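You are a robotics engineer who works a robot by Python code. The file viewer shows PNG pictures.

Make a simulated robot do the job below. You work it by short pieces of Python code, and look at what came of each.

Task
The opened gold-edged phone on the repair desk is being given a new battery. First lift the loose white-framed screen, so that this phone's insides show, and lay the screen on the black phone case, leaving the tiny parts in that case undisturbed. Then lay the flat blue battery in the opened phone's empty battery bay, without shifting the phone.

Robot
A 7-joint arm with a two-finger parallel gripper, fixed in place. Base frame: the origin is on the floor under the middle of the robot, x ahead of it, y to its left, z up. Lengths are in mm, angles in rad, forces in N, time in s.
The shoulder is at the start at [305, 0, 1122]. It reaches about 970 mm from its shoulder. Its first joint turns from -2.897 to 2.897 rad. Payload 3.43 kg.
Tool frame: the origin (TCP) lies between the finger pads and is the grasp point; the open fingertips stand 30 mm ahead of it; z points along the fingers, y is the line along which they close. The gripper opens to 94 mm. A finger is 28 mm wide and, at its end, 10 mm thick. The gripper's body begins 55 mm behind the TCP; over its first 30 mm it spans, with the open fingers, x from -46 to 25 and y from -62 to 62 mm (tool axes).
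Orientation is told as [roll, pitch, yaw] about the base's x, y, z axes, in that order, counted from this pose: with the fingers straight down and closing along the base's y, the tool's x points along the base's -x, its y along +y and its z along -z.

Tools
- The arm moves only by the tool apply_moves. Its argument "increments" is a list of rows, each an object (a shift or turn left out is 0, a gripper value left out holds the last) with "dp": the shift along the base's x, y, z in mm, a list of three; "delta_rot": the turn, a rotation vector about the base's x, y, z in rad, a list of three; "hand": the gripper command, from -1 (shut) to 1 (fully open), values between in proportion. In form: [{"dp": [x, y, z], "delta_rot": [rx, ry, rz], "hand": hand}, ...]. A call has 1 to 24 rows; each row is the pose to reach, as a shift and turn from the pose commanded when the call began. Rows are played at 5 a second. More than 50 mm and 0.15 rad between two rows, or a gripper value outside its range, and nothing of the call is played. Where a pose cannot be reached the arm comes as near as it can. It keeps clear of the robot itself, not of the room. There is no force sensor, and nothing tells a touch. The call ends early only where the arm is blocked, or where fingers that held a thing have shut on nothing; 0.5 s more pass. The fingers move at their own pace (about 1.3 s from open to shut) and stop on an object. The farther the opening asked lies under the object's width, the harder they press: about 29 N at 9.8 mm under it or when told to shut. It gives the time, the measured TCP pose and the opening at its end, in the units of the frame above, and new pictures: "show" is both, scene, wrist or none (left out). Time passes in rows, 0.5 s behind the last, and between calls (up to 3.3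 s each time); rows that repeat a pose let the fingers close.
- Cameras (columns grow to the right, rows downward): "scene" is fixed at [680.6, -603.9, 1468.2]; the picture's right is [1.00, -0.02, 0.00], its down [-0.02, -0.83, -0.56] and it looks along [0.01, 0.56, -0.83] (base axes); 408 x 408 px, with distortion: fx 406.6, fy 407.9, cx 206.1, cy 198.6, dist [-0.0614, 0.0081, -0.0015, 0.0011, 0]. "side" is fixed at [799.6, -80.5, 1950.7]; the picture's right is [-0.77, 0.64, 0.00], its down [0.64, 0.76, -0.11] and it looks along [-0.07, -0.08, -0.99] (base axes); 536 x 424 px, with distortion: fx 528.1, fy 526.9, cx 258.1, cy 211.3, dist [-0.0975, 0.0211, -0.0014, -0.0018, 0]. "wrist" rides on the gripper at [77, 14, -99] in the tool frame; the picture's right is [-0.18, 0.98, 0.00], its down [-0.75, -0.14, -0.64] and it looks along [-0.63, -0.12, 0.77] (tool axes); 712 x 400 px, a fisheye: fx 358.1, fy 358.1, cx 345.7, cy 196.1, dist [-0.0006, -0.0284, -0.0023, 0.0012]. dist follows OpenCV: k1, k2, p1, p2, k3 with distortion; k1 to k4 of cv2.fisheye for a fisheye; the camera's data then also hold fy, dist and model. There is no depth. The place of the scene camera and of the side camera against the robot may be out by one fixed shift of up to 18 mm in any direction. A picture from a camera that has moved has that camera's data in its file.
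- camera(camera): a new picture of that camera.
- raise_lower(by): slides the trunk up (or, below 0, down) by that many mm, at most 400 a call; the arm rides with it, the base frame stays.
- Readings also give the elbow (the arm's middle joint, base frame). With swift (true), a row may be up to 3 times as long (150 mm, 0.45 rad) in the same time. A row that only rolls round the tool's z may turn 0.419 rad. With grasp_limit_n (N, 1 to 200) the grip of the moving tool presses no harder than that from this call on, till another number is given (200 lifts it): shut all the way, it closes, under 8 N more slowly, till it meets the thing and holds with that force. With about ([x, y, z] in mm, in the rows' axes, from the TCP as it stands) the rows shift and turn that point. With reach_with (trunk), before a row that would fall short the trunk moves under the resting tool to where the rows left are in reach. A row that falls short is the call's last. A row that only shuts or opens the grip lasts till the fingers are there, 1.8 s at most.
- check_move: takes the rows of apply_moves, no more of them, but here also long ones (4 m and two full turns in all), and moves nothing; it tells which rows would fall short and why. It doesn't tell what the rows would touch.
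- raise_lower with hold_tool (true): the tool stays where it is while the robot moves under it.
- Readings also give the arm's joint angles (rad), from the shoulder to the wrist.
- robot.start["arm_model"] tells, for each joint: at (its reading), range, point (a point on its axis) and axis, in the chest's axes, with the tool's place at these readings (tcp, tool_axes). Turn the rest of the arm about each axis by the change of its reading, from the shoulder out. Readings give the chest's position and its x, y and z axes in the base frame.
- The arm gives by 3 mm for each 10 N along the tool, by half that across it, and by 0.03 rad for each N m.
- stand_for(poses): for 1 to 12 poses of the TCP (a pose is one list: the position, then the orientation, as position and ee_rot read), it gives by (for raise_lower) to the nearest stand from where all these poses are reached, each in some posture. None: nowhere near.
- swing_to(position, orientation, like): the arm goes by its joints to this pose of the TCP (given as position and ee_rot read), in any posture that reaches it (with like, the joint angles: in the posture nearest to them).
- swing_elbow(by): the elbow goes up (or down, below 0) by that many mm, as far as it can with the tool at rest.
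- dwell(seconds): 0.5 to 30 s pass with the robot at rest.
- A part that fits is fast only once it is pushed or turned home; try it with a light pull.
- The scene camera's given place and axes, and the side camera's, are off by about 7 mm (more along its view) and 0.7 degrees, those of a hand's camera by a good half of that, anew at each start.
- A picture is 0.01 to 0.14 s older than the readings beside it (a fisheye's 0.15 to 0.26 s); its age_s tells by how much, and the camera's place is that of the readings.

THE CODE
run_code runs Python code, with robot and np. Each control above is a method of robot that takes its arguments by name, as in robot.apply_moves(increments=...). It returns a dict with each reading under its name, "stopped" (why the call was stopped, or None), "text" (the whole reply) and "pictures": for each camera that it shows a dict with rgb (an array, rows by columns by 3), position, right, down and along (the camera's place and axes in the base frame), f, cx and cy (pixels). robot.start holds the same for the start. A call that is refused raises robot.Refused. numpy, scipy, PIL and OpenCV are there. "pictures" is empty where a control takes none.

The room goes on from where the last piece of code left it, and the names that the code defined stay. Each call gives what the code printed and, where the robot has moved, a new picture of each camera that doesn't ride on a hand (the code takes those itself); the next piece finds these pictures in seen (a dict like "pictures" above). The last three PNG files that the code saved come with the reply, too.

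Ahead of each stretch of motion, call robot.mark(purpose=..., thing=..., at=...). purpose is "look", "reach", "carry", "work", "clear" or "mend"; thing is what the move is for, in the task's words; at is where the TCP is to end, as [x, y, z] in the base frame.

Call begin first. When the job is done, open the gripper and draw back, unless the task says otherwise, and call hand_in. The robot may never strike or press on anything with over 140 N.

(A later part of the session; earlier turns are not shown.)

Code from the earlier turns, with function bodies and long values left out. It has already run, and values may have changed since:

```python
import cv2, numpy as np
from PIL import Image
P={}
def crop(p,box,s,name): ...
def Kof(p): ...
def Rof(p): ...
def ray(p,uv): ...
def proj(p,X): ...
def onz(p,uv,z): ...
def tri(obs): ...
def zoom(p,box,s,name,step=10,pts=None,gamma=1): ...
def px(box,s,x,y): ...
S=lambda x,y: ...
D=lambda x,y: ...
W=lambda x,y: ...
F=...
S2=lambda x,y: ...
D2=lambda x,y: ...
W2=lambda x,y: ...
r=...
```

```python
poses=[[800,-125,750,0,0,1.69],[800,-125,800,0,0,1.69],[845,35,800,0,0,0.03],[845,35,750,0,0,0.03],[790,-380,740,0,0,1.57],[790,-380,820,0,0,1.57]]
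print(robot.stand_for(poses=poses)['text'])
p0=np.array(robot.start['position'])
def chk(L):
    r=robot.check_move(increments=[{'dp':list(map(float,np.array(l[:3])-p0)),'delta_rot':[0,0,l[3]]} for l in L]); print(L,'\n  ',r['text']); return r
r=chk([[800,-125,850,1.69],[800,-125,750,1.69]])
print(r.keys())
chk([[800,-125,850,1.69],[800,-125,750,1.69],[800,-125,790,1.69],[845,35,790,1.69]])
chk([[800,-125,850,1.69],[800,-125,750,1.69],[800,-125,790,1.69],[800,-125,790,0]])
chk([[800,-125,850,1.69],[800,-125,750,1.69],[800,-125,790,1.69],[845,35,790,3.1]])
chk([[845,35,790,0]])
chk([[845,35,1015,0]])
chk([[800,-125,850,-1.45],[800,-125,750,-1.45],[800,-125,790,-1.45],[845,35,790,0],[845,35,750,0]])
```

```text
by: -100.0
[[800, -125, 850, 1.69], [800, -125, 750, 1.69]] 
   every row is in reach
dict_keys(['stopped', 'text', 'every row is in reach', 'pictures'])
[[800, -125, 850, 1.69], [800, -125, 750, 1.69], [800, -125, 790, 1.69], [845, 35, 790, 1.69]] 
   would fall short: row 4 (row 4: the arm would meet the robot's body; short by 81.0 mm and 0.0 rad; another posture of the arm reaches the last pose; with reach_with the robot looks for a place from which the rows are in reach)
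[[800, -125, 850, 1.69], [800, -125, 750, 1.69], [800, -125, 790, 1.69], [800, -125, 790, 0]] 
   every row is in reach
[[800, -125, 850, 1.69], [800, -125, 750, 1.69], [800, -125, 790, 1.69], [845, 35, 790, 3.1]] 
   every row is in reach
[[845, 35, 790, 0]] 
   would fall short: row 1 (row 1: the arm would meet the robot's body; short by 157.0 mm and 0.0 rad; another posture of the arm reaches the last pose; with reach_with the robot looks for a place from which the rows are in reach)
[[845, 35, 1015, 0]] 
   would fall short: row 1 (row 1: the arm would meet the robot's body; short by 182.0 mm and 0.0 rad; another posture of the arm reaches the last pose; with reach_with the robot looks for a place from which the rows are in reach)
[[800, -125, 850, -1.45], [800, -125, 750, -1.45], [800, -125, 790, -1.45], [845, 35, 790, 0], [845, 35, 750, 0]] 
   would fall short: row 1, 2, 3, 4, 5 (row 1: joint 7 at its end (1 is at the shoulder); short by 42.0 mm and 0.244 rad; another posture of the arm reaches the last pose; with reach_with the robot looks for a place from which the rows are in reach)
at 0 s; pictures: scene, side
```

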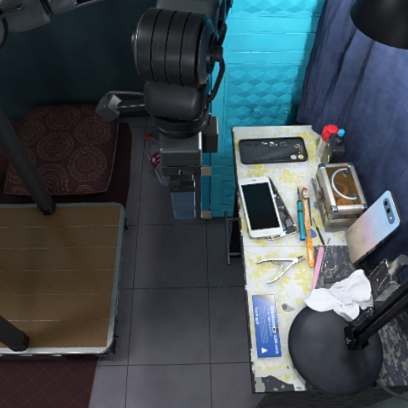

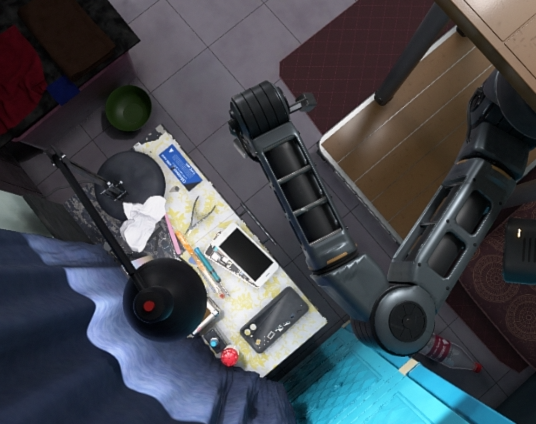

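```python
for q in poses: print(q,robot.stand_for(poses=[q])['text'])
for z in (900,1000,1100,1200,1300,1400): print(z,onz(P['side'],[(505,280),(505,222),(535,283),(520,232)],z))
zoom(P['side'],(300,0,536,370),3,'a.png',step=20,gamma=.6)
zoom(P['scene'],(0,0,240,408),3,'b.png',step=20,gamma=.6)
from scipy.spatial.transform import Rotation as Rot
from scipy.optimize import least_squares
AM=robot.start['arm_model']; CH=np.array(robot.start['chest position'])
def fk(q,ch=CH):
    R=np.eye(3);t=np.zeros(3);pts=[]
    for i in range(7):
        a=np.array(AM['axis'][i]);a/=np.linalg.norm(a);p=np.array(AM['point'][i])
        pts.append(R@p+t)
        Ri=Rot.from_rotvec(a*(q[i]-AM['at'][i])).as_matrix()
        t=t+R@(p-Ri@p);R=R@Ri
    return R@np.array(AM['tcp'])+t+ch,R,np.array(pts)+ch
def ik(pos,yaw,q3,ch=CH,q0=None):
    def f(x):
        q=np.insert(x,2,q3);p,R,_=fk(q,ch)
        return np.r_[(p-pos)/300,(Rot.from_matrix(R)*Rot.from_rotvec([0,0,-yaw])).as_rotvec()]
    s=least_squares(f,np.delete(AM['at'] if q0 is None else q0,2)); q=np.insert(s.x,2,q3); return q,s.cost
np.set_printoptions(precision=2,suppress=True,linewidth=160)
for dz in (0,-100):
  for q3 in (0.4,0.8,1.0,1.37,1.7,2.0,2.3):
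    q,c=ik(np.array([845,35,770]),0,q3,CH+[0,0,dz]); print(dz,q,round(c,5),fk(q,CH+[0,0,dz])[2][3])
for pos,y in (([823,-47,790],1.69),([770,-74,877],0),([742,-115,1015],0)):
    q,c=ik(np.array(pos),y,1.37); print(q,fk(q)[2][3])
```

```text
[800, -125, 750, 0, 0, 1.69] by: 0.0
[800, -125, 800, 0, 0, 1.69] by: 0.0
[845, 35, 800, 0, 0, 0.03] by: 0.0
[845, 35, 750, 0, 0, 0.03] by: 0.0
[790, -380, 740, 0, 0, 1.57] by: -100.0
[790, -380, 820, 0, 0, 1.57] by: -100.0
900 [[433.9 261.6 900. ]
 [354.1 174.3 900. ]
 [389.5 307.9 900. ]
 [343.5 210.2 900. ]]
1000 [[ 468.7  229.  1000. ]
 [ 396.5  150.  1000. ]
 [ 428.5  270.9 1000. ]
 [ 386.9  182.5 1000. ]]
1100 [[ 503.5  196.4 1100. ]
 [ 438.9  125.8 1100. ]
 [ 467.6  234.  1100. ]
 [ 430.3  154.9 1100. ]]
1200 [[ 538.3  163.9 1200. ]
 [ 481.3  101.5 1200. ]
 [ 506.6  197.  1200. ]
 [ 473.7  127.2 1200. ]]
1300 [[ 573.1  131.3 1300. ]
 [ 523.7   77.3 1300. ]
 [ 545.6  160.  1300. ]
 [ 517.2   99.5 1300. ]]
1400 [[ 607.9   98.8 1400. ]
 [ 566.1   53.  1400. ]
 [ 584.7  123.1 1400. ]
 [ 560.6   71.9 1400. ]]
0 [-0.36  0.54  0.4   1.7   2.89  2.19  3.  ] 0.0 [533.74  68.39 796.25]
0 [-0.62  0.64  0.8   1.7   2.61  2.11  2.78] 0.0 [535.22 130.38 816.96]
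0 [-0.74  0.73  1.    1.7   2.46  2.04  2.66] 0.0 [538.45 166.36 837.67]
0 [-0.87  0.99  1.37  1.7   2.13  1.81  2.44] 0.0 [553.2  236.7  909.16]
0 [-0.89  1.32  1.7   1.7   1.84  1.48  2.3 ] 0.0 [ 579.77  276.04 1016.36]
0 [-0.8   1.61  2.    1.7   1.59  1.14  2.25] 0.0 [ 609.7   264.52 1123.39]
0 [-0.65  1.84  2.3   1.7   1.32  0.83  2.29] 0.0 [ 635.65  215.28 1206.5 ]
-100 [-0.36  0.7   0.4   1.77  5.91  3.89  6.04] 0.0 [578.64  84.83 737.53]
-100 [-0.62  0.82  0.8   1.77  2.39  2.26  2.62] 0.0 [576.36 159.14 769.07]
-100 [-0.73  0.93  1.    1.77  2.21  2.14  2.49] 0.0 [576.31 199.37 799.4 ]
-100 [-0.87  1.23  1.37  1.77  1.88  1.82  2.32] 0.0 [580.18 266.76 895.63]
-100 [-0.88  1.58  1.7   1.77  1.59  1.44  2.25] 0.0 [ 589.73  285.94 1019.88]
-100 [-0.8   1.87  2.    1.77  1.33  1.1   2.29] 0.0 [ 601.08  253.97 1125.44]
-100 [-0.65  2.08  2.3   1.77  1.06  0.84  2.42] 0.0 [ 611.26  195.83 1197.39]
[-0.75  1.    1.37  1.8   2.11  1.87  0.55] [581.55 204.98 911.3 ]
[-0.75  1.17  1.37  2.02  1.87  1.91  1.97] [603.47 226.18 971.7 ]
[-0.69  1.65  1.37  2.05  1.41  1.71  1.76] [ 637.31  225.15 1162.87]
at 0 s; pictures: scene, side, a.png, b.png
```

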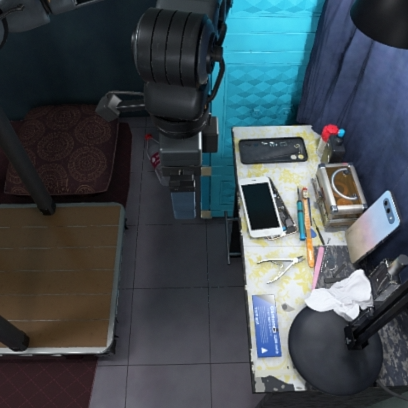

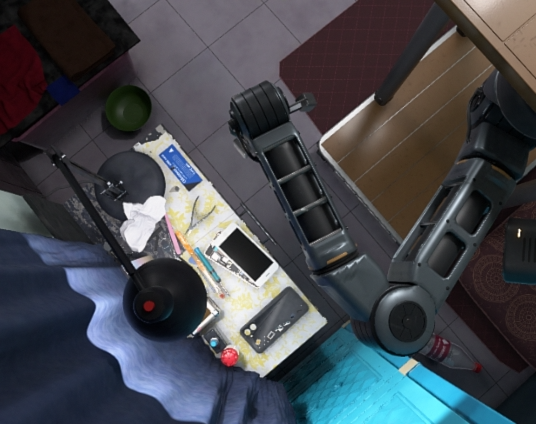

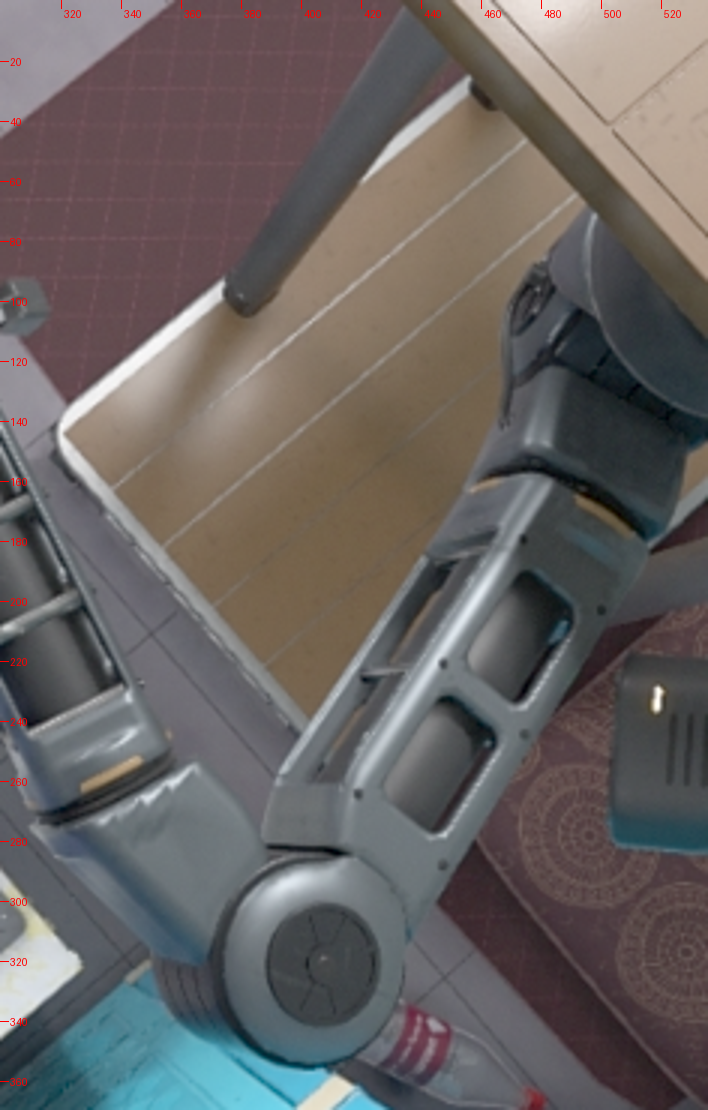

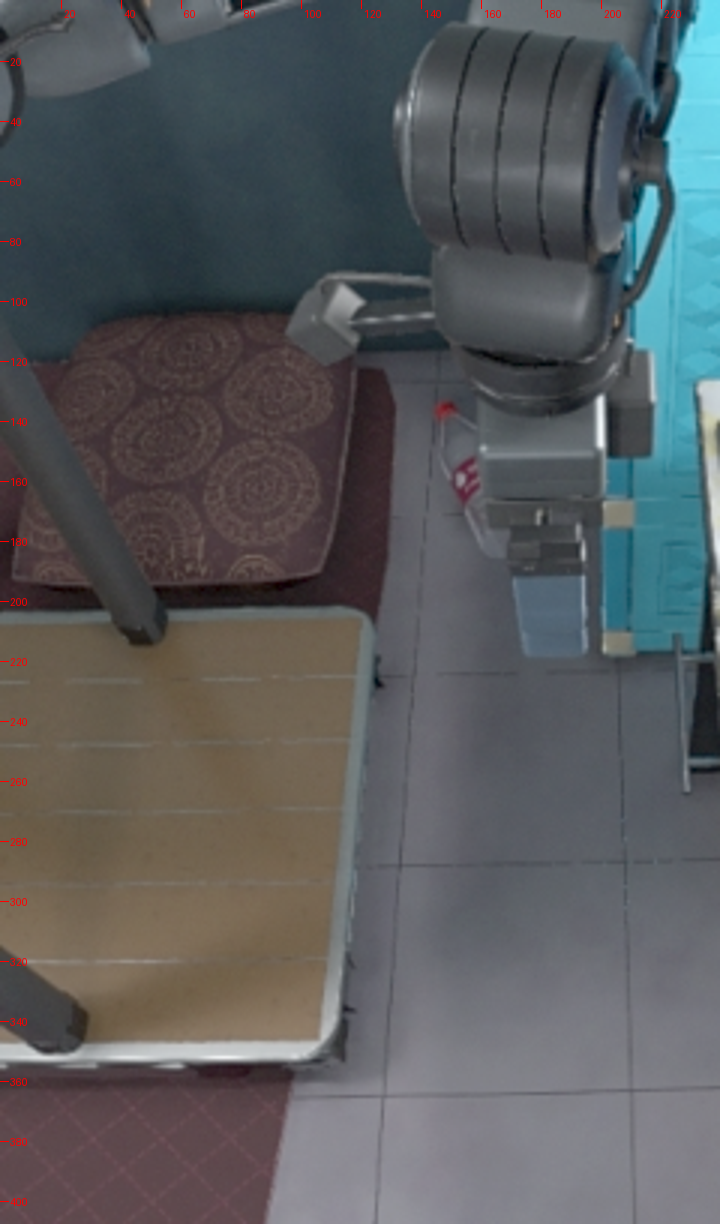

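```python
chk([[790,-380,820,1.57],[790,-380,740,1.57]])
chk([[800,-125,850,1.69],[800,-125,750,1.69],[790,-380,820,1.57],[790,-380,740,1.57],[800,-125,790,1.92],[800,-125,745,1.92]])
chk([[800,-125,850,1.69],[800,-125,750,1.69],[800,-125,770,1.69],[845,35,770,0]])
chk([[800,-125,850,1.69],[800,-125,750,1.69],[845,35,770,3.1],[845,35,770,0]])
chk([[800,-125,850,1.69],[800,-125,650,1.69],[845,35,690,0]])
chk([[800,-125,850,1.69],[800,-125,550,1.69],[845,35,590,0]])
chk([[800,-125,950,1.69],[800,-125,850,1.69],[845,35,890,0]])
for pos,y in (([790,-380,740],1.57),([800,-125,750],1.69),([800,-125,850],1.69)):
  for q3 in (1.0,1.2,1.37,1.7,2.0):
    q,c=ik(np.array(pos),y,q3); print(pos,q,round(c,5),fk(q)[2][3])
```

```text
[[790, -380, 820, 1.57], [790, -380, 740, 1.57]] 
   every row is in reach
[[800, -125, 850, 1.69], [800, -125, 750, 1.69], [790, -380, 820, 1.57], [790, -380, 740, 1.57], [800, -125, 790, 1.92], [800, -125, 745, 1.92]] 
   every row is in reach
[[800, -125, 850, 1.69], [800, -125, 750, 1.69], [800, -125, 770, 1.69], [845, 35, 770, 0]] 
   would fall short: row 4 (row 4: the arm would meet the robot's body; short by 82.0 mm and 0.82 rad; another posture of the arm reaches the last pose; with reach_with the robot looks for a place from which the rows are in reach)
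[[800, -125, 850, 1.69], [800, -125, 750, 1.69], [845, 35, 770, 3.1], [845, 35, 770, 0]] 
   every row is in reach
[[800, -125, 850, 1.69], [800, -125, 650, 1.69], [845, 35, 690, 0]] 
   would fall short: row 3 (row 3: the arm would meet the robot's body; short by 43.0 mm and 0.419 rad; another posture of the arm reaches the last pose; with reach_with the robot looks for a place from which the rows are in reach)
[[800, -125, 850, 1.69], [800, -125, 550, 1.69], [845, 35, 590, 0]] 
   every row is in reach
[[800, -125, 950, 1.69], [800, -125, 850, 1.69], [845, 35, 890, 0]] 
   would fall short: row 3 (row 3: the arm would meet the robot's body; short by 78.0 mm and 0.768 rad; another posture of the arm reaches the last pose; with reach_with the robot looks for a place from which the rows are in reach)
[790, -380, 740] [0.12 0.87 1.   1.35 2.42 1.84 0.43] 0.0 [618.68 -72.03 878.15]
[790, -380, 740] [0.05 0.97 1.2  1.35 2.25 1.75 0.34] 0.0 [642.18 -55.5  907.04]
[790, -380, 740] [0.02 1.08 1.37 1.35 2.1  1.65 0.27] 0.0 [661.76 -45.25 938.68]
[790, -380, 740] [0.01 1.31 1.7  1.35 1.8  1.4  0.17] 0.0 [ 691.98  -42.53 1015.67]
[790, -380, 740] [0.07 1.53 2.   1.35 1.52 1.15 0.15] 0.0 [ 702.18  -64.29 1090.4 ]
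[800, -125, 750] [-0.46  0.63  1.    1.79  2.55  2.08  0.7 ] 0.0 [546.18  82.7  808.86]
[800, -125, 750] [-0.56  0.75  1.2   1.79  2.38  1.99  0.57] 0.0 [564.94 119.2  837.01]
[800, -125, 750] [-0.62  0.89  1.37  1.79  2.23  1.87  0.45] 0.0 [585.34 150.74 873.79]
[800, -125, 750] [-0.63  1.23  1.7   1.79  1.93  1.53  0.26] 0.0 [632.72 190.77 984.15]
[800, -125, 750] [-0.54  1.56  2.    1.79  1.68  1.16  0.17] 0.0 [ 668.29  174.28 1102.06]
[800, -125, 850] [-0.45  0.83  1.    1.87  2.28  2.2   0.5 ] 0.0 [599.59 106.04 867.24]
[800, -125, 850] [-0.55  0.98  1.2   1.87  2.1   2.05  0.37] 0.0 [615.58 146.3  909.87]
[800, -125, 850] [-0.6   1.14  1.37  1.87  1.94  1.88  0.29] 0.0 [630.3  176.73 961.5 ]
[800, -125, 850] [-0.62  1.52  1.7   1.87  1.66  1.47  0.19] 0.0 [ 654.34  200.03 1095.39]
[800, -125, 850] [-0.52  1.84  2.    1.87  1.42  1.1   0.2 ] 0.0 [ 661.52  165.37 1213.36]
at 0 s; pictures: scene, side
```

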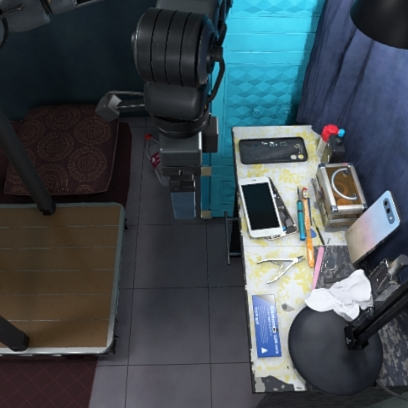

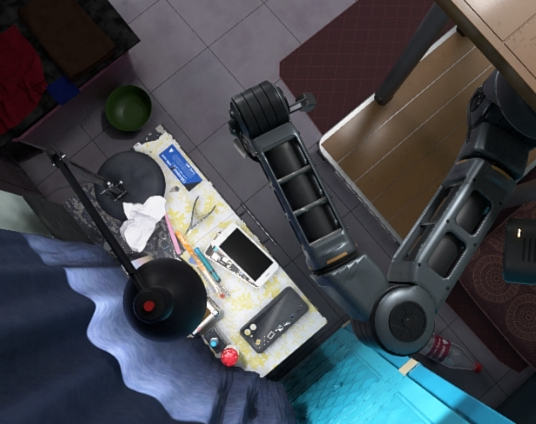

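```python
tgt=np.array([780,-180,850.]); q,c=ik(tgt,1.5,1.27); print(q,c,fk(q)[2][3])
q0=np.array(AM['at'])
for s in np.linspace(0,1,6):
    p,R,pts=fk(q0+(q-q0)*s); print(p,pts[5],pts[3])
LOG=[]
def snap(r=None):
    c=robot.camera(camera='wrist'); p=c['pictures']['wrist']
    rr=c if 'position' in c else r
    p['tcp']=np.array(rr['position']);p['rpy']=np.array(rr['ee_rot']);p['w']=rr['gripper_width']
    LOG.append(p); zoom(p,(0,0,712,400),2,'w.png',step=50); return p
P['wrist']['tcp']=p0;P['wrist']['rpy']=np.array(robot.start['ee_rot']);P['wrist']['w']=94;LOG.append(P['wrist'])
if q[5]<1.96:
    robot.mark(purpose='reach',thing='white-framed screen',at=[802,-122,748])
    r=robot.swing_to(position=tgt.tolist(),orientation=[0,0,1.5],like=q.tolist()); print(r['text'])
    snap(r)
```

```text
[-0.46  1.04  1.27  1.88  2.04  1.99  0.41] 8.452458443896076e-23 [636.57 123.22 927.79]
[ 647.  -247.7 1017.6] [ 645.8 -246.9 1222.6] [ 690.   106.9 1177.9]
[ 684.66 -243.57  995.76] [ 679.28 -235.59 1200.54] [ 691.43  115.79 1126.35]
[ 718.78 -234.01  968.11] [ 710.43 -222.74 1172.64] [ 686.56  122.18 1074.71]
[ 747.37 -219.51  934.37] [ 738.17 -208.9  1138.89] [ 675.58  125.72 1023.86]
[ 768.4  -201.06  894.74] [ 761.42 -194.77 1099.53] [658.78 126.14 974.61]
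[ 780. -180.  850.] [ 779.14 -181.11 1055.  ] [636.57 123.22 927.79]
at 0 s; pictures: none, as the robot has not moved
```

```python
tgt=np.array([785,-175,840.]); q,c=ik(tgt,1.55,1.33); print(q,c,fk(q)[2][3])
robot.mark(purpose='reach',thing='white-framed screen',at=[802,-122,748])
r=robot.swing_to(position=tgt.tolist(),orientation=[0,0,1.55],like=q.tolist()); print(r['text'])
snap(r);
```

```text
[-0.49  1.07  1.33  1.86  2.01  1.92  0.36] 1.7822305212463915e-23 [638.24 134.43 938.41]
clock: 2.7
position: [784.7, -175.3, 840.4]
ee_rot: [0.003, 0.001, 1.545]
gripper_width: 94.0
joint angles: [-0.527, 1.23, 1.478, 1.88, 1.873, 1.754, 0.288]
elbow: [653.2, 156.2, 995.1]
trunk travel left (down, up): [-237.0, 253.0]
chest position: [309.0, -1.9, 1123.2]
chest axes: [[1.0, 0.0001, -0.0036], [-0.0001, 1.0, 0.0026], [0.0036, -0.0026, 1.0]]
at 3 s; pictures: scene, side, w.png
```

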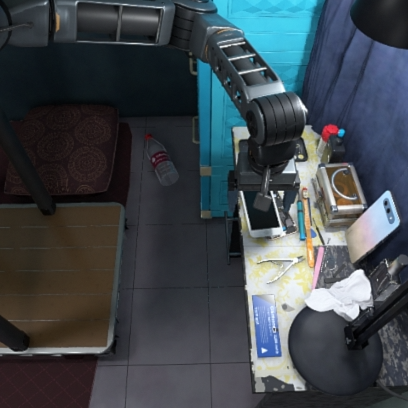

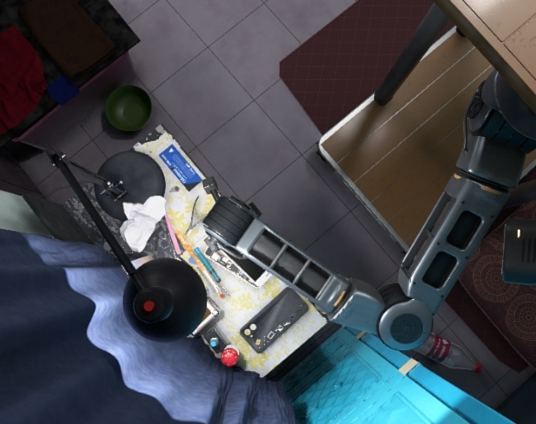

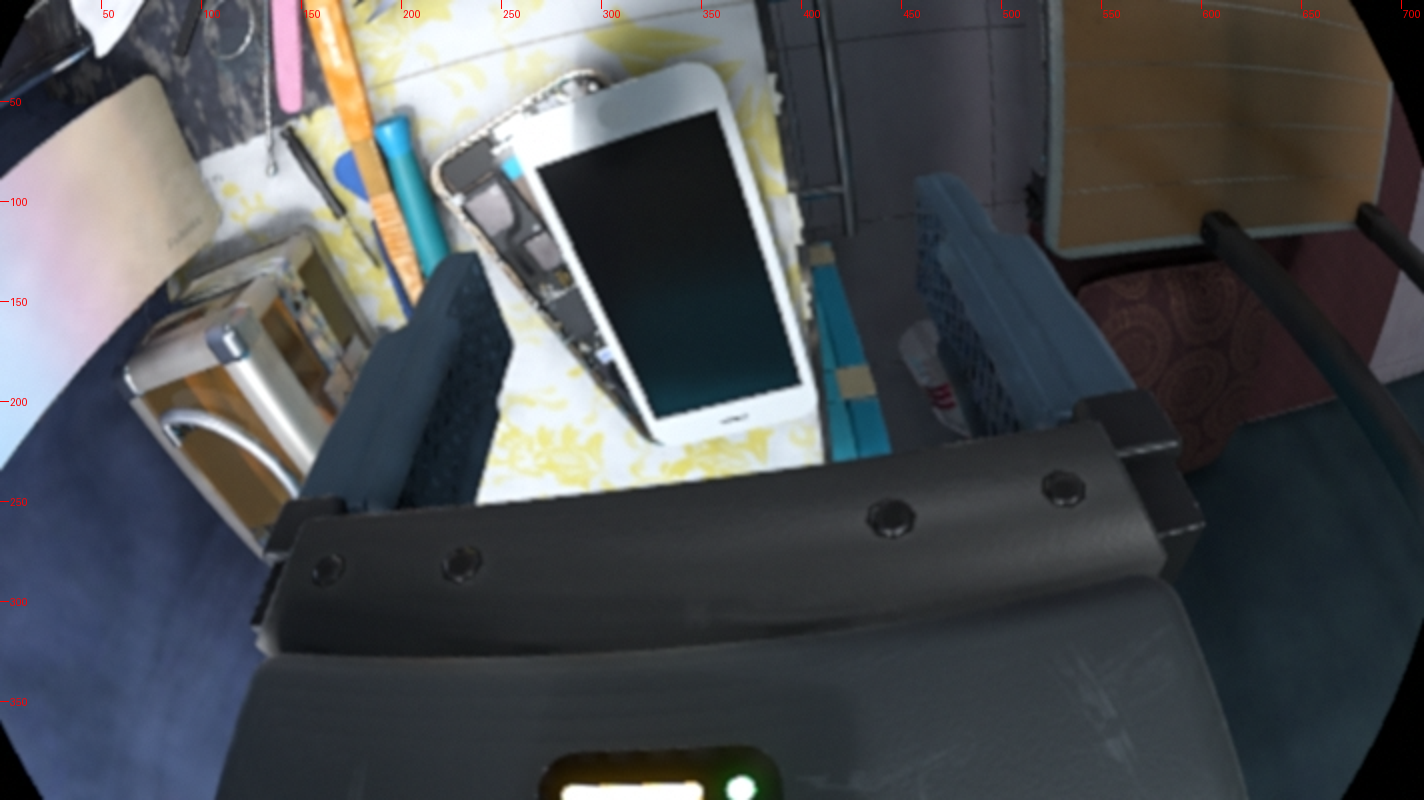

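```python
cur=np.array([785,-175,840.]);cyaw=1.55
def chk(L):
    r=robot.check_move(increments=[{'dp':list(map(float,np.array(l[:3])-cur)),'delta_rot':[0,0,l[3]-cyaw]} for l in L]); print(L,'\n  ',r['text']); return r
chk([[800,-125,790,1.69],[800,-125,750,1.69],[800,-125,780,1.69],[845,35,780,0.03],[845,35,750,0.03],[845,35,800,0.03],[790,-380,800,1.57],[790,-380,740,1.57]])
zoom(LOG[1],(200,15,430,245),5,'a.png')
zoom(LOG[1],(120,70,300,270),5,'b.png',gamma=.6)
zoom(LOG[1],(420,70,600,230),5,'c.png',gamma=.6)
print({k:v for k,v in LOG[1].items() if k!='rgb'})
```

```text
[[800, -125, 790, 1.69], [800, -125, 750, 1.69], [800, -125, 780, 1.69], [845, 35, 780, 0.03], [845, 35, 750, 0.03], [845, 35, 800, 0.03], [790, -380, 800, 1.57], [790, -380, 740, 1.57]] 
   every row is in reach
{'position': array([ 768.6, -254. ,  938.7]), 'right': array([-0.98,  0.21,  0.  ]), 'down': array([0.16, 0.75, 0.64]), 'along': array([ 0.13,  0.63, -0.77]), 'f': 358.1, 'cx': 345.7, 'cy': 196.1, 'fy': 358.1, 'dist': array([-0.  , -0.03, -0.  ,  0.  ]), 'model': 'fisheye', 'age_s': 0.216, 'tcp': array([ 784.7, -175.3,  840.4]), 'rpy': array([0.  , 0.  , 1.54]), 'w': 94.0}
at 3 s; pictures: scene, side, a.png, b.png, c.png
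```

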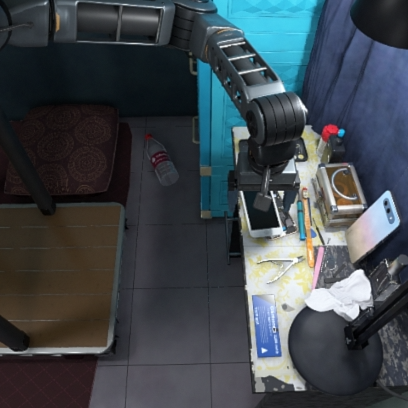

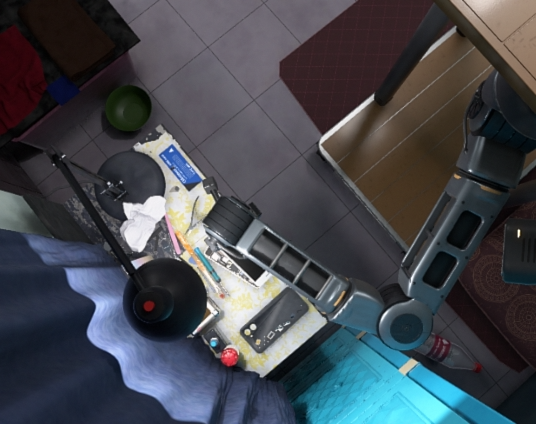

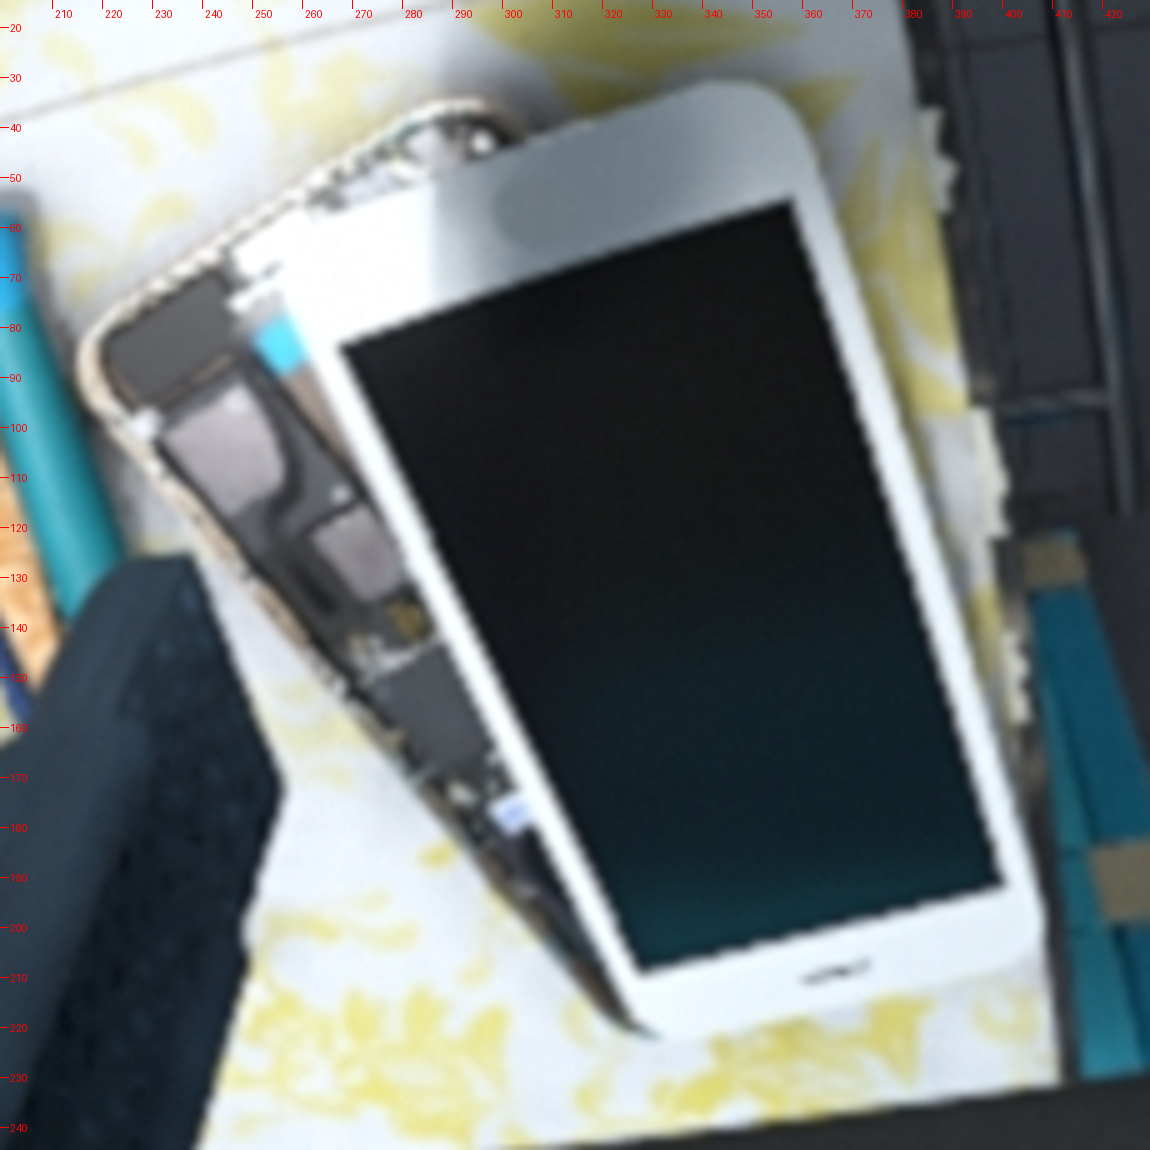

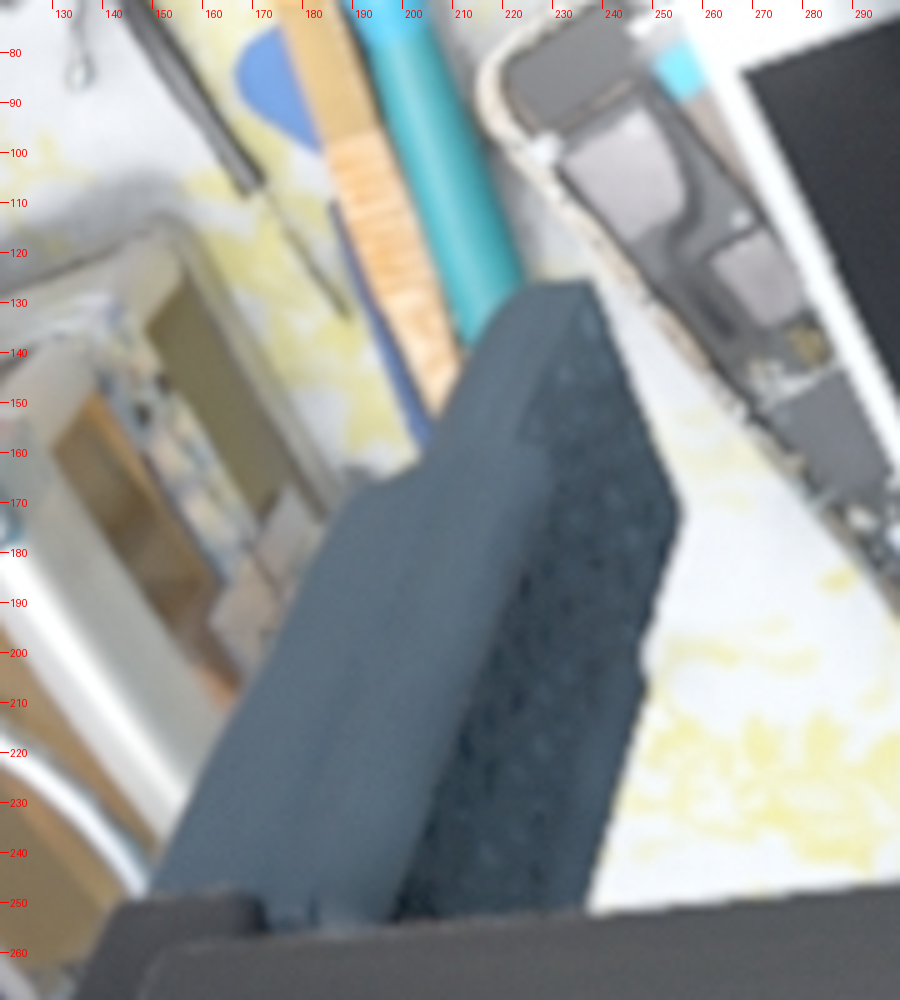

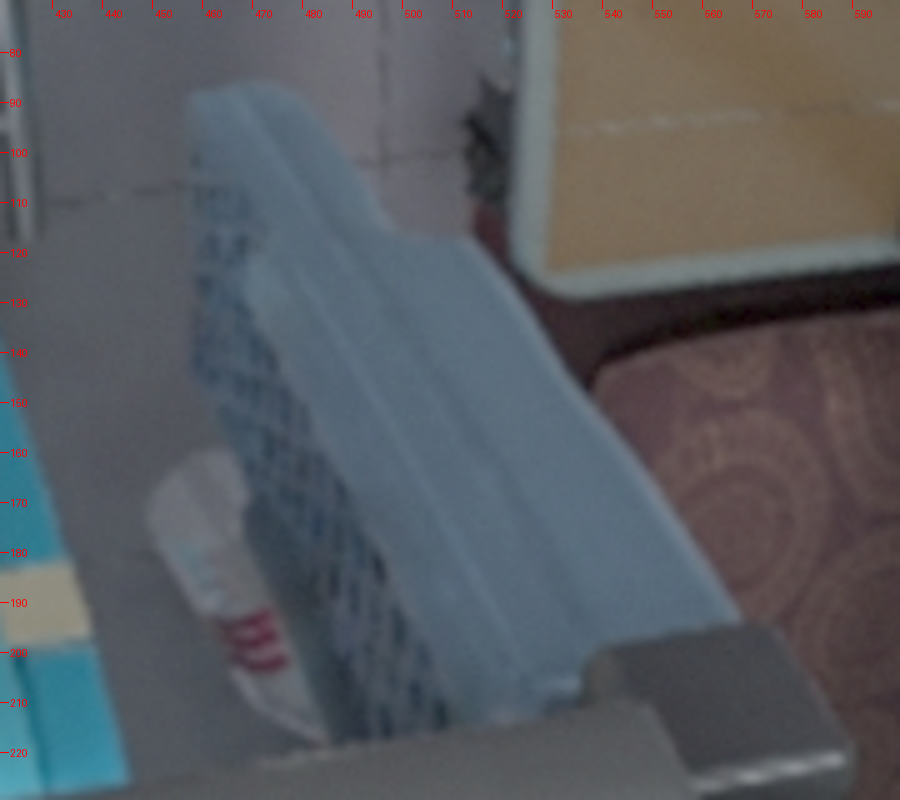

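```python
R0=np.diag([-1.,1,-1])
def Rtool(p): return Rot.from_euler('xyz',p['rpy']).as_matrix()@R0
np.set_printoptions(precision=3)
for p in LOG:
    Rt=Rtool(p); print(Rt.T@(p['position']-p['tcp']),Rof(p)@Rt)
np.set_printoptions(precision=2)
p=LOG[1];Rt=Rtool(p)
CT=np.mean([Rtool(p).T@(p['position']-p['tcp']) for p in LOG],0)
RC=Rot.from_matrix([Rof(p)@Rtool(p) for p in LOG]).mean().as_matrix()
tips=np.array([[14,-47,30],[-14,-47,30],[14,47,30],[-14,47,30.]])
tipuv=np.array([(237.7,125.0),(256,171),(457.2,87.5),(457.3,141)])
print(proj(p,p['tcp']+tips@Rt.T))
W3=lambda x,y:px((200,15),5,x,y)
OB={}
for k,v in F.items(): OB[k]={c:u for c,u in zip(['scene','side',0],v) if u is not None}
for k,u in {'s_farL':W3(1007,885),'s_farR':W3(640,975),'s_nearL':W3(792,198),'s_nearR':W3(337,346),'spk':W3(836,972),'blue':W3(280,345)}.items():
    OB[k][1]=u
    if 0 in OB[k]: print(k,tri([(LOG[0],OB[k][0]),(LOG[1],u)]))
OB['beige0']={'scene':(205.3,213.3),1:W3(1055,563)}
OB['beige1']={'scene':(205,170.5),1:(427.5,190)}
def camfix(c,x):
    if c in('scene','side'):
        d=x[6:12] if c=='scene' else x[12:18]; p=dict(P[c]); R=Rot.from_rotvec(d[3:]).as_matrix()@Rof(p); p['position']=p['position']+d[:3]+x[18:21]
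    else:
        d=x[:6]; p=dict(LOG[c]) if not isinstance(c,dict) else dict(c); Rt=Rof(p).T@RC
        R=Rot.from_rotvec(d[3:]).as_matrix()@Rof(p); p['position']=p['position']+Rt@d[:3]
    p['right'],p['down'],p['along']=R; return p
toolcam=dict(LOG[0]);toolcam['position']=CT;toolcam['right'],toolcam['down'],toolcam['along']=RC
KN=[] # known 3d points (cam,X,uv,sigma)
def BA(extra=None,usetips=True):
    keys=[k for k in OB if len(OB[k])>=2]
    X0=np.array([tri([(camfix(c,np.zeros(22)),u) for c,u in OB[k].items()])[0] for k in keys])
    cams=list({c for k in keys for c in OB[k]})
    idx={c:[i for i,k in enumerate(keys) if c in OB[k]] for c in cams}
    uv={c:np.array([OB[keys[i]][c] for i in idx[c]]) for c in cams}
    def f(v):
        x=v[:22];X=v[22:].reshape(-1,3)
        r=[x[:3]/2.5,x[3:6]/.005,x[6:9]/5,x[9:12]/.008,x[12:15]/5,x[15:18]/.008,x[18:21]/9,x[21:22]/1.]
        for c in cams: r.append((proj(camfix(c,x),X[idx[c]])-uv[c]).ravel()/(.4 if isinstance(c,str) else .6))
        if usetips:
            t=tips.copy();t[:,0]*=(14+x[21])/14
            r.append((proj(camfix(toolcam,x),t)-tipuv).ravel()/.8)
        for c,Xk,u,s in KN: r.append((proj(camfix(c,x),Xk)[0]-u)/s)
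        if extra: r.append(np.array(extra(dict(zip(keys,X)))))
        return np.concatenate(r)
    s=least_squares(f,np.r_[np.zeros(22),X0.ravel()],x_scale='jac',loss='soft_l1',f_scale=2)
    sd=np.sqrt(np.diag(np.linalg.inv(s.jac.T@s.jac)))
    print('cost',s.cost,len(s.fun)-len(s.x)); x=s.x[:22]
    print(x[:3],x[3:6]*1000,x[6:9],x[9:12]*1000,x[12:15],x[15:18]*1000,x[18:])
    XX=dict(zip(keys,s.x[22:].reshape(-1,3)))
    for k,e in zip(keys,sd[22:].reshape(-1,3)):
        if not k.startswith('_'): print(k,XX[k],e)
    return x,XX
X,XX=BA(usetips=False)
X,XX=BA()
```

```text
[ 78.185  13.875 -98.294] [[-0.185  0.983  0.001]
 [-0.753 -0.142 -0.642]
 [-0.631 -0.119  0.766]]
[ 79.187  14.359 -98.178] [[-0.182  0.983  0.   ]
 [-0.753 -0.139 -0.644]
 [-0.633 -0.118  0.765]]
[[232.51 137.92]
 [253.43 187.98]
 [455.46 101.36]
 [456.32 158.01]]
s_farL (array([762.76, -62.2 , 712.56]), [1.4, 1.4])
s_nearL (array([ 775.6 , -181.9 ,  713.56]), [2.1, 2.1])
s_nearR (array([ 842.16, -173.37,  704.38]), [1.0, 1.0])
spk (array([793.74, -47.92, 710.55]), [1.0, 1.0])
blue (array([ 851.69, -174.05,  700.61]), [1.4, 1.4])
cost 11.290740328016348 60
[-0.87 -1.81 -0.26] [11.01 -0.86  1.68] [-1.78  1.03 -0.71] [ 4.65  0.55 -7.28] [ 0.87 -0.14 -0.33] [ 1.29  2.   -0.09] [-2.94  2.9  -3.4   0.  ]
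s_farL [764.36 -66.8  722.25] [0.85 1.38 3.74]
s_farR [825.89 -59.72 721.67] [1.15 1.68 3.95]
s_nearL [ 777.11 -183.6   723.72] [0.82 0.83 4.13]
s_nearR [ 838.79 -176.49  721.57] [1.29 1.01 4.36]
hole1 [896.33  17.21 715.45] [1.78 2.14 4.39]
hole2 [914.19  17.74 715.2 ] [1.89 2.27 4.67]
gold [909.44  50.21 716.97] [1.91 2.36 4.41]
spk [794.2  -53.73 721.91] [0.97 1.51 3.81]
blue [ 847.31 -177.72  718.6 ] [1.37 1.03 4.43]
band [ 886.35 -140.64  723.5 ] [1.64 1.3  4.43]
b_farL [ 767.26 -321.97  716.43] [1.18 1.11 4.77]
b_farR [ 809.69 -321.93  716.9 ] [1.39 1.17 4.8 ]
b_nearL [ 767.28 -437.37  715.19] [1.55 1.95 5.98]
b_nearR [ 810.02 -437.19  715.71] [1.77 1.98 5.9 ]
spot [ 827.11 -346.35  714.27] [1.56 1.34 4.94]
pl1 [ 783.04 -255.93  715.5 ] [1.12 0.9  4.57]
pl2 [ 798.14 -298.83  715.71] [1.29 1.05 4.72]
bconn [ 804.37 -390.17  717.25] [1.54 1.6  5.06]
beige0 [689.77 279.49  45.99] [ 3.81 27.37 45.35]
beige1 [690.6  295.38 310.68] [ 2.81 17.25 21.5 ]
cost 15.738747246906133 68
[-2.65 -1.75 -4.88] [ 8.81 -1.72  1.55] [-1.85  2.72  0.94] [ 6.02 -0.13 -7.02] [ 0.85 -0.96 -1.95] [-0.36  2.95 -0.59] [-3.21  5.7  -3.23 -0.97]
s_farL [764.07 -67.23 728.69] [0.48 1.32 2.2 ]
s_farR [825.04 -60.15 727.92] [0.65 1.61 2.49]
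s_nearL [ 776.69 -183.17  730.77] [0.39 0.7  2.54]
s_nearR [ 837.7  -176.14  728.66] [0.86 0.87 2.82]
hole1 [895.03  16.14 722.22] [1.27 2.   3.01]
hole2 [912.77  16.71 721.71] [1.35 2.15 3.43]
gold [908.06  48.92 723.69] [1.37 2.2  3.05]
spk [793.65 -54.28 728.35] [0.52 1.44 2.28]
blue [ 846.13 -177.36  725.72] [0.95 0.87 2.91]
band [ 885.06 -140.64  730.36] [1.18 1.19 2.98]
b_farL [ 766.73 -320.69  723.76] [0.94 0.7  3.18]
b_farR [ 808.85 -320.63  724.15] [1.1  0.72 3.23]
b_nearL [ 766.72 -435.23  722.92] [1.3  1.37 4.51]
b_nearR [ 809.13 -435.06  723.44] [1.49 1.36 4.43]
spot [ 826.14 -344.86  721.51] [1.25 0.81 3.37]
pl1 [ 782.43 -255.14  722.71] [0.85 0.66 3.02]
pl2 [ 797.4  -297.71  722.95] [1.01 0.68 3.16]
bconn [ 803.56 -388.34  724.53] [1.25 1.01 3.47]
beige0 [690.3  267.54  69.87] [ 3.65 24.83 40.96]
beige1 [690.84 288.95 322.73] [ 2.68 16.38 20.01]
at 3 s; pictures: none, as the robot has not moved
```

```python
chand=1.0
def hw(w): return float(np.clip(w/47.-1,-1,1))
cR=Rot.from_rotvec([0,0,cyaw])
def go(way,step=40,rstep=.13,ease=True,**kw):
    """way: list of (pos, yaw or Rotation, width or None); one flowing call"""
    global cur,cR,cyaw,chand,last
    rows=[];p=cur.copy();R=cR;h=chand
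    for pos,o,w in way:
        pos=np.array(pos,float);R2=o if isinstance(o,Rot) else Rot.from_rotvec([0,0,o]);h2=h if w is None else hw(w)
        rv=(R2*R.inv()).as_rotvec()
        n=int(max(1,np.ceil(np.linalg.norm(pos-p)/step),np.ceil(np.linalg.norm(rv)/rstep)))
        for i in range(1,n+1):
            s=i/n
            rows.append({'dp':(p+(pos-p)*s-cur).tolist(),'delta_rot':(Rot.from_rotvec(rv*s)*R*cR.inv()).as_rotvec().tolist(),'hand':h+(h2-h)*s if abs(h2-h)/n>0.08 else h2})
        p,R,h=pos,R2,h2
    last=robot.apply_moves(increments=rows,**kw); print(last['text'])
    cur,cR,chand=p,R,h;cyaw=R.as_euler('xyz')[2]
    return last
go([([801,-122,785],1.679,82)],step=25)
snap(last)
zoom(LOG[-1],(180,0,500,250),4,'a.png')
```

```text
clock: 4.0
position: [800.2, -122.6, 786.3]
ee_rot: [0.001, -0.006, 1.678]
gripper_width: 82.1
joint angles: [-0.648, 1.222, 1.606, 1.843, 1.918, 1.634, 0.274]
elbow: [630.7, 194.1, 981.4]
joints allow a turn about the tool's z of: [2.094, -3.491]
trunk travel left (down, up): [-237.0, 253.0]
chest position: [309.5, -2.4, 1122.6]
chest axes: [[1.0, -0.0001, -0.0036], [0.0001, 1.0, 0.0025], [0.0036, -0.0025, 1.0]]
at 4 s; pictures: scene, side, w.png, a.png
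```

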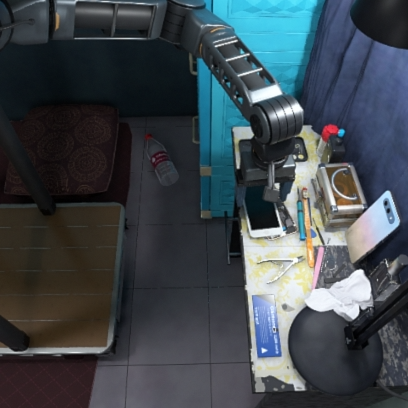

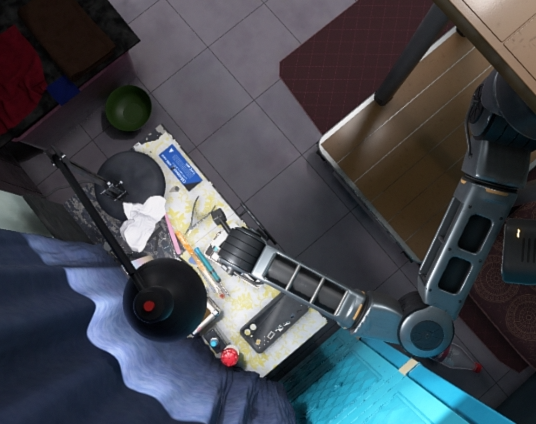

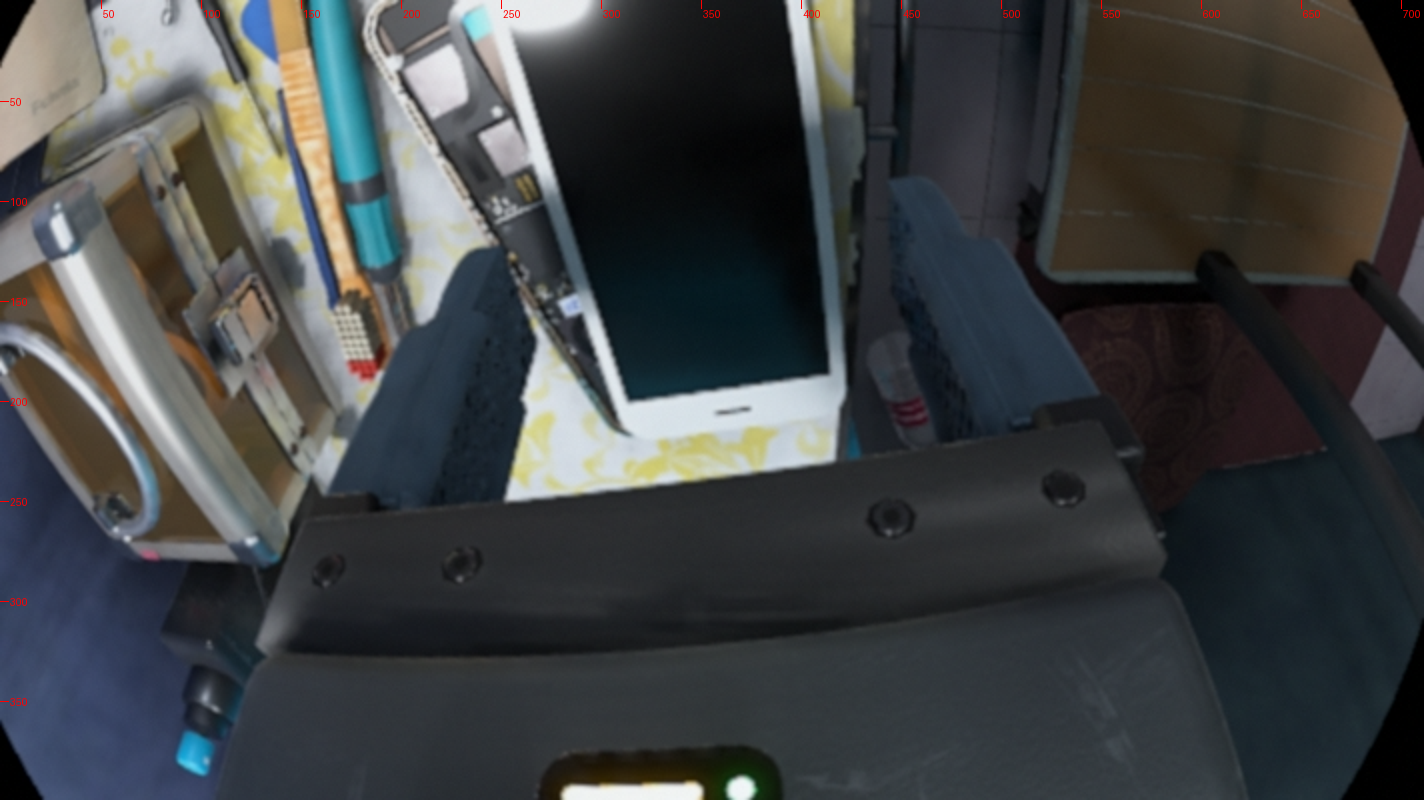

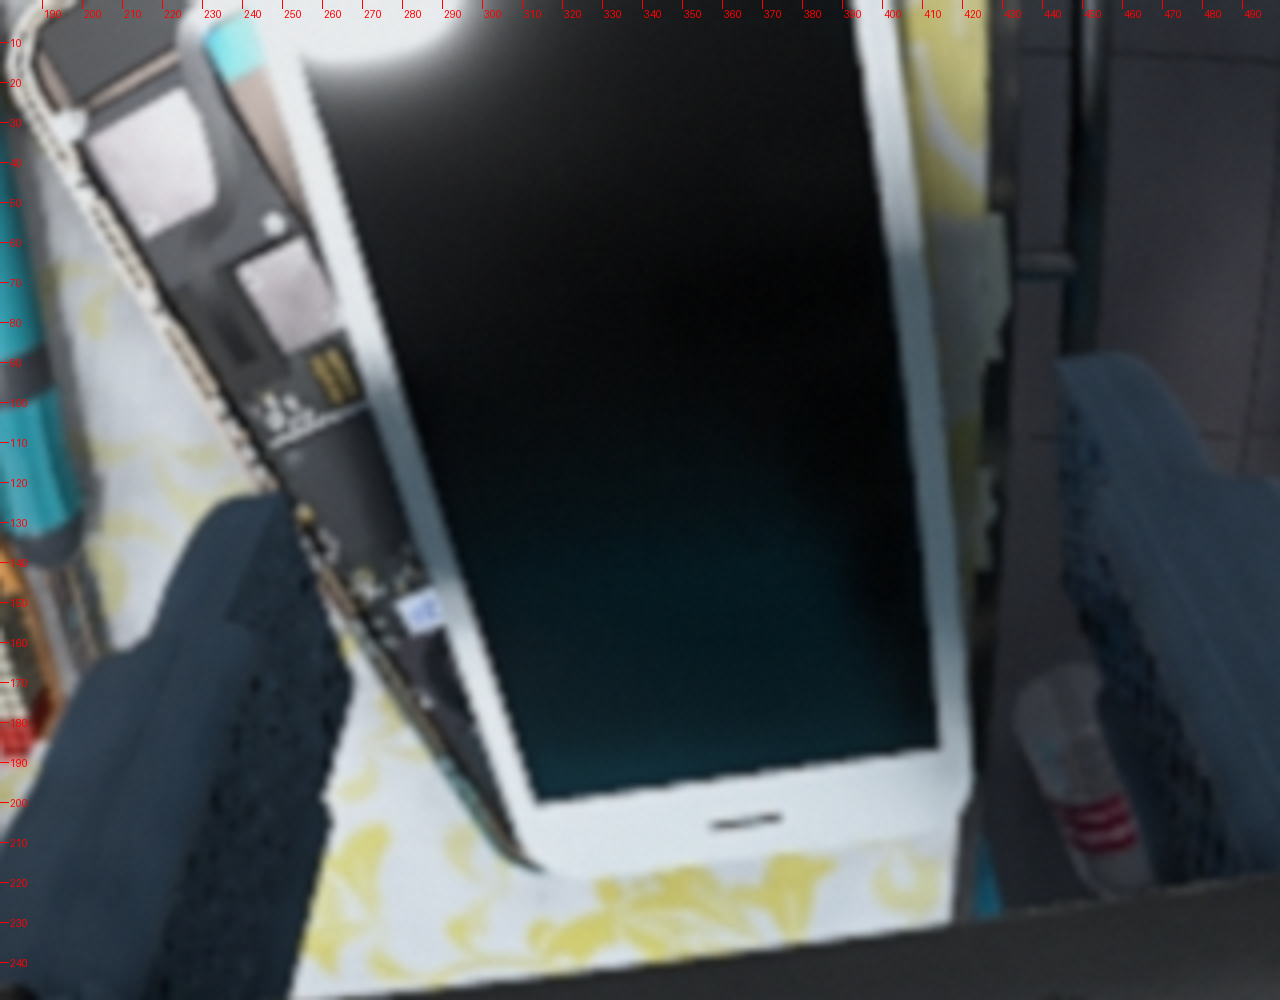

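```python
def ortho(p,z,x0,x1,y0,y1,res):
    xs=np.arange(x0,x1,res);ys=np.arange(y1,y0,-res);gx,gy=np.meshgrid(xs,ys)
    Xw=np.c_[gx.ravel(),gy.ravel(),np.full(gx.size,z)]
    if p['model']=='fisheye': uv=proj(p,Xw)
    else:
        c=(Xw-p['position'])@Rof(p).T;a=c[:,0]/c[:,2];b=c[:,1]/c[:,2];r2=a*a+b*b;k=p['dist'];g=1+k[0]*r2+k[1]*r2*r2
        uv=np.c_[p['cx']+p['f']*(a*g+2*k[2]*a*b+k[3]*(r2+2*a*a)),p['cy']+p['fy']*(b*g+k[2]*(r2+2*b*b)+2*k[3]*a*b)]
    uv=uv.astype(np.float32).reshape(gx.shape+(2,))
    return cv2.remap(p['rgb'],uv[...,0],uv[...,1],cv2.INTER_CUBIC)
ims=[ortho(camfix(c,X),721.5,740,960,-260,0,.6) for c in ['scene','side',0,1,2]]
Image.fromarray(np.vstack([np.hstack(ims[:3]),np.hstack(ims[3:]+[ims[3]//2+ims[4]//2])])).save('a.png')
ims=[ortho(camfix(c,X),0,200,1100,-800,400,2.2) for c in ['scene','side',0,1,2]]
o=np.vstack([np.hstack(ims[:3]),np.hstack(ims[3:]+[ims[3]//2+ims[4]//2])])
Image.fromarray((255*(o/255)**.6).astype(np.uint8)).save('b.png')
```

```text
at 4 s; pictures: a.png, b.png
```

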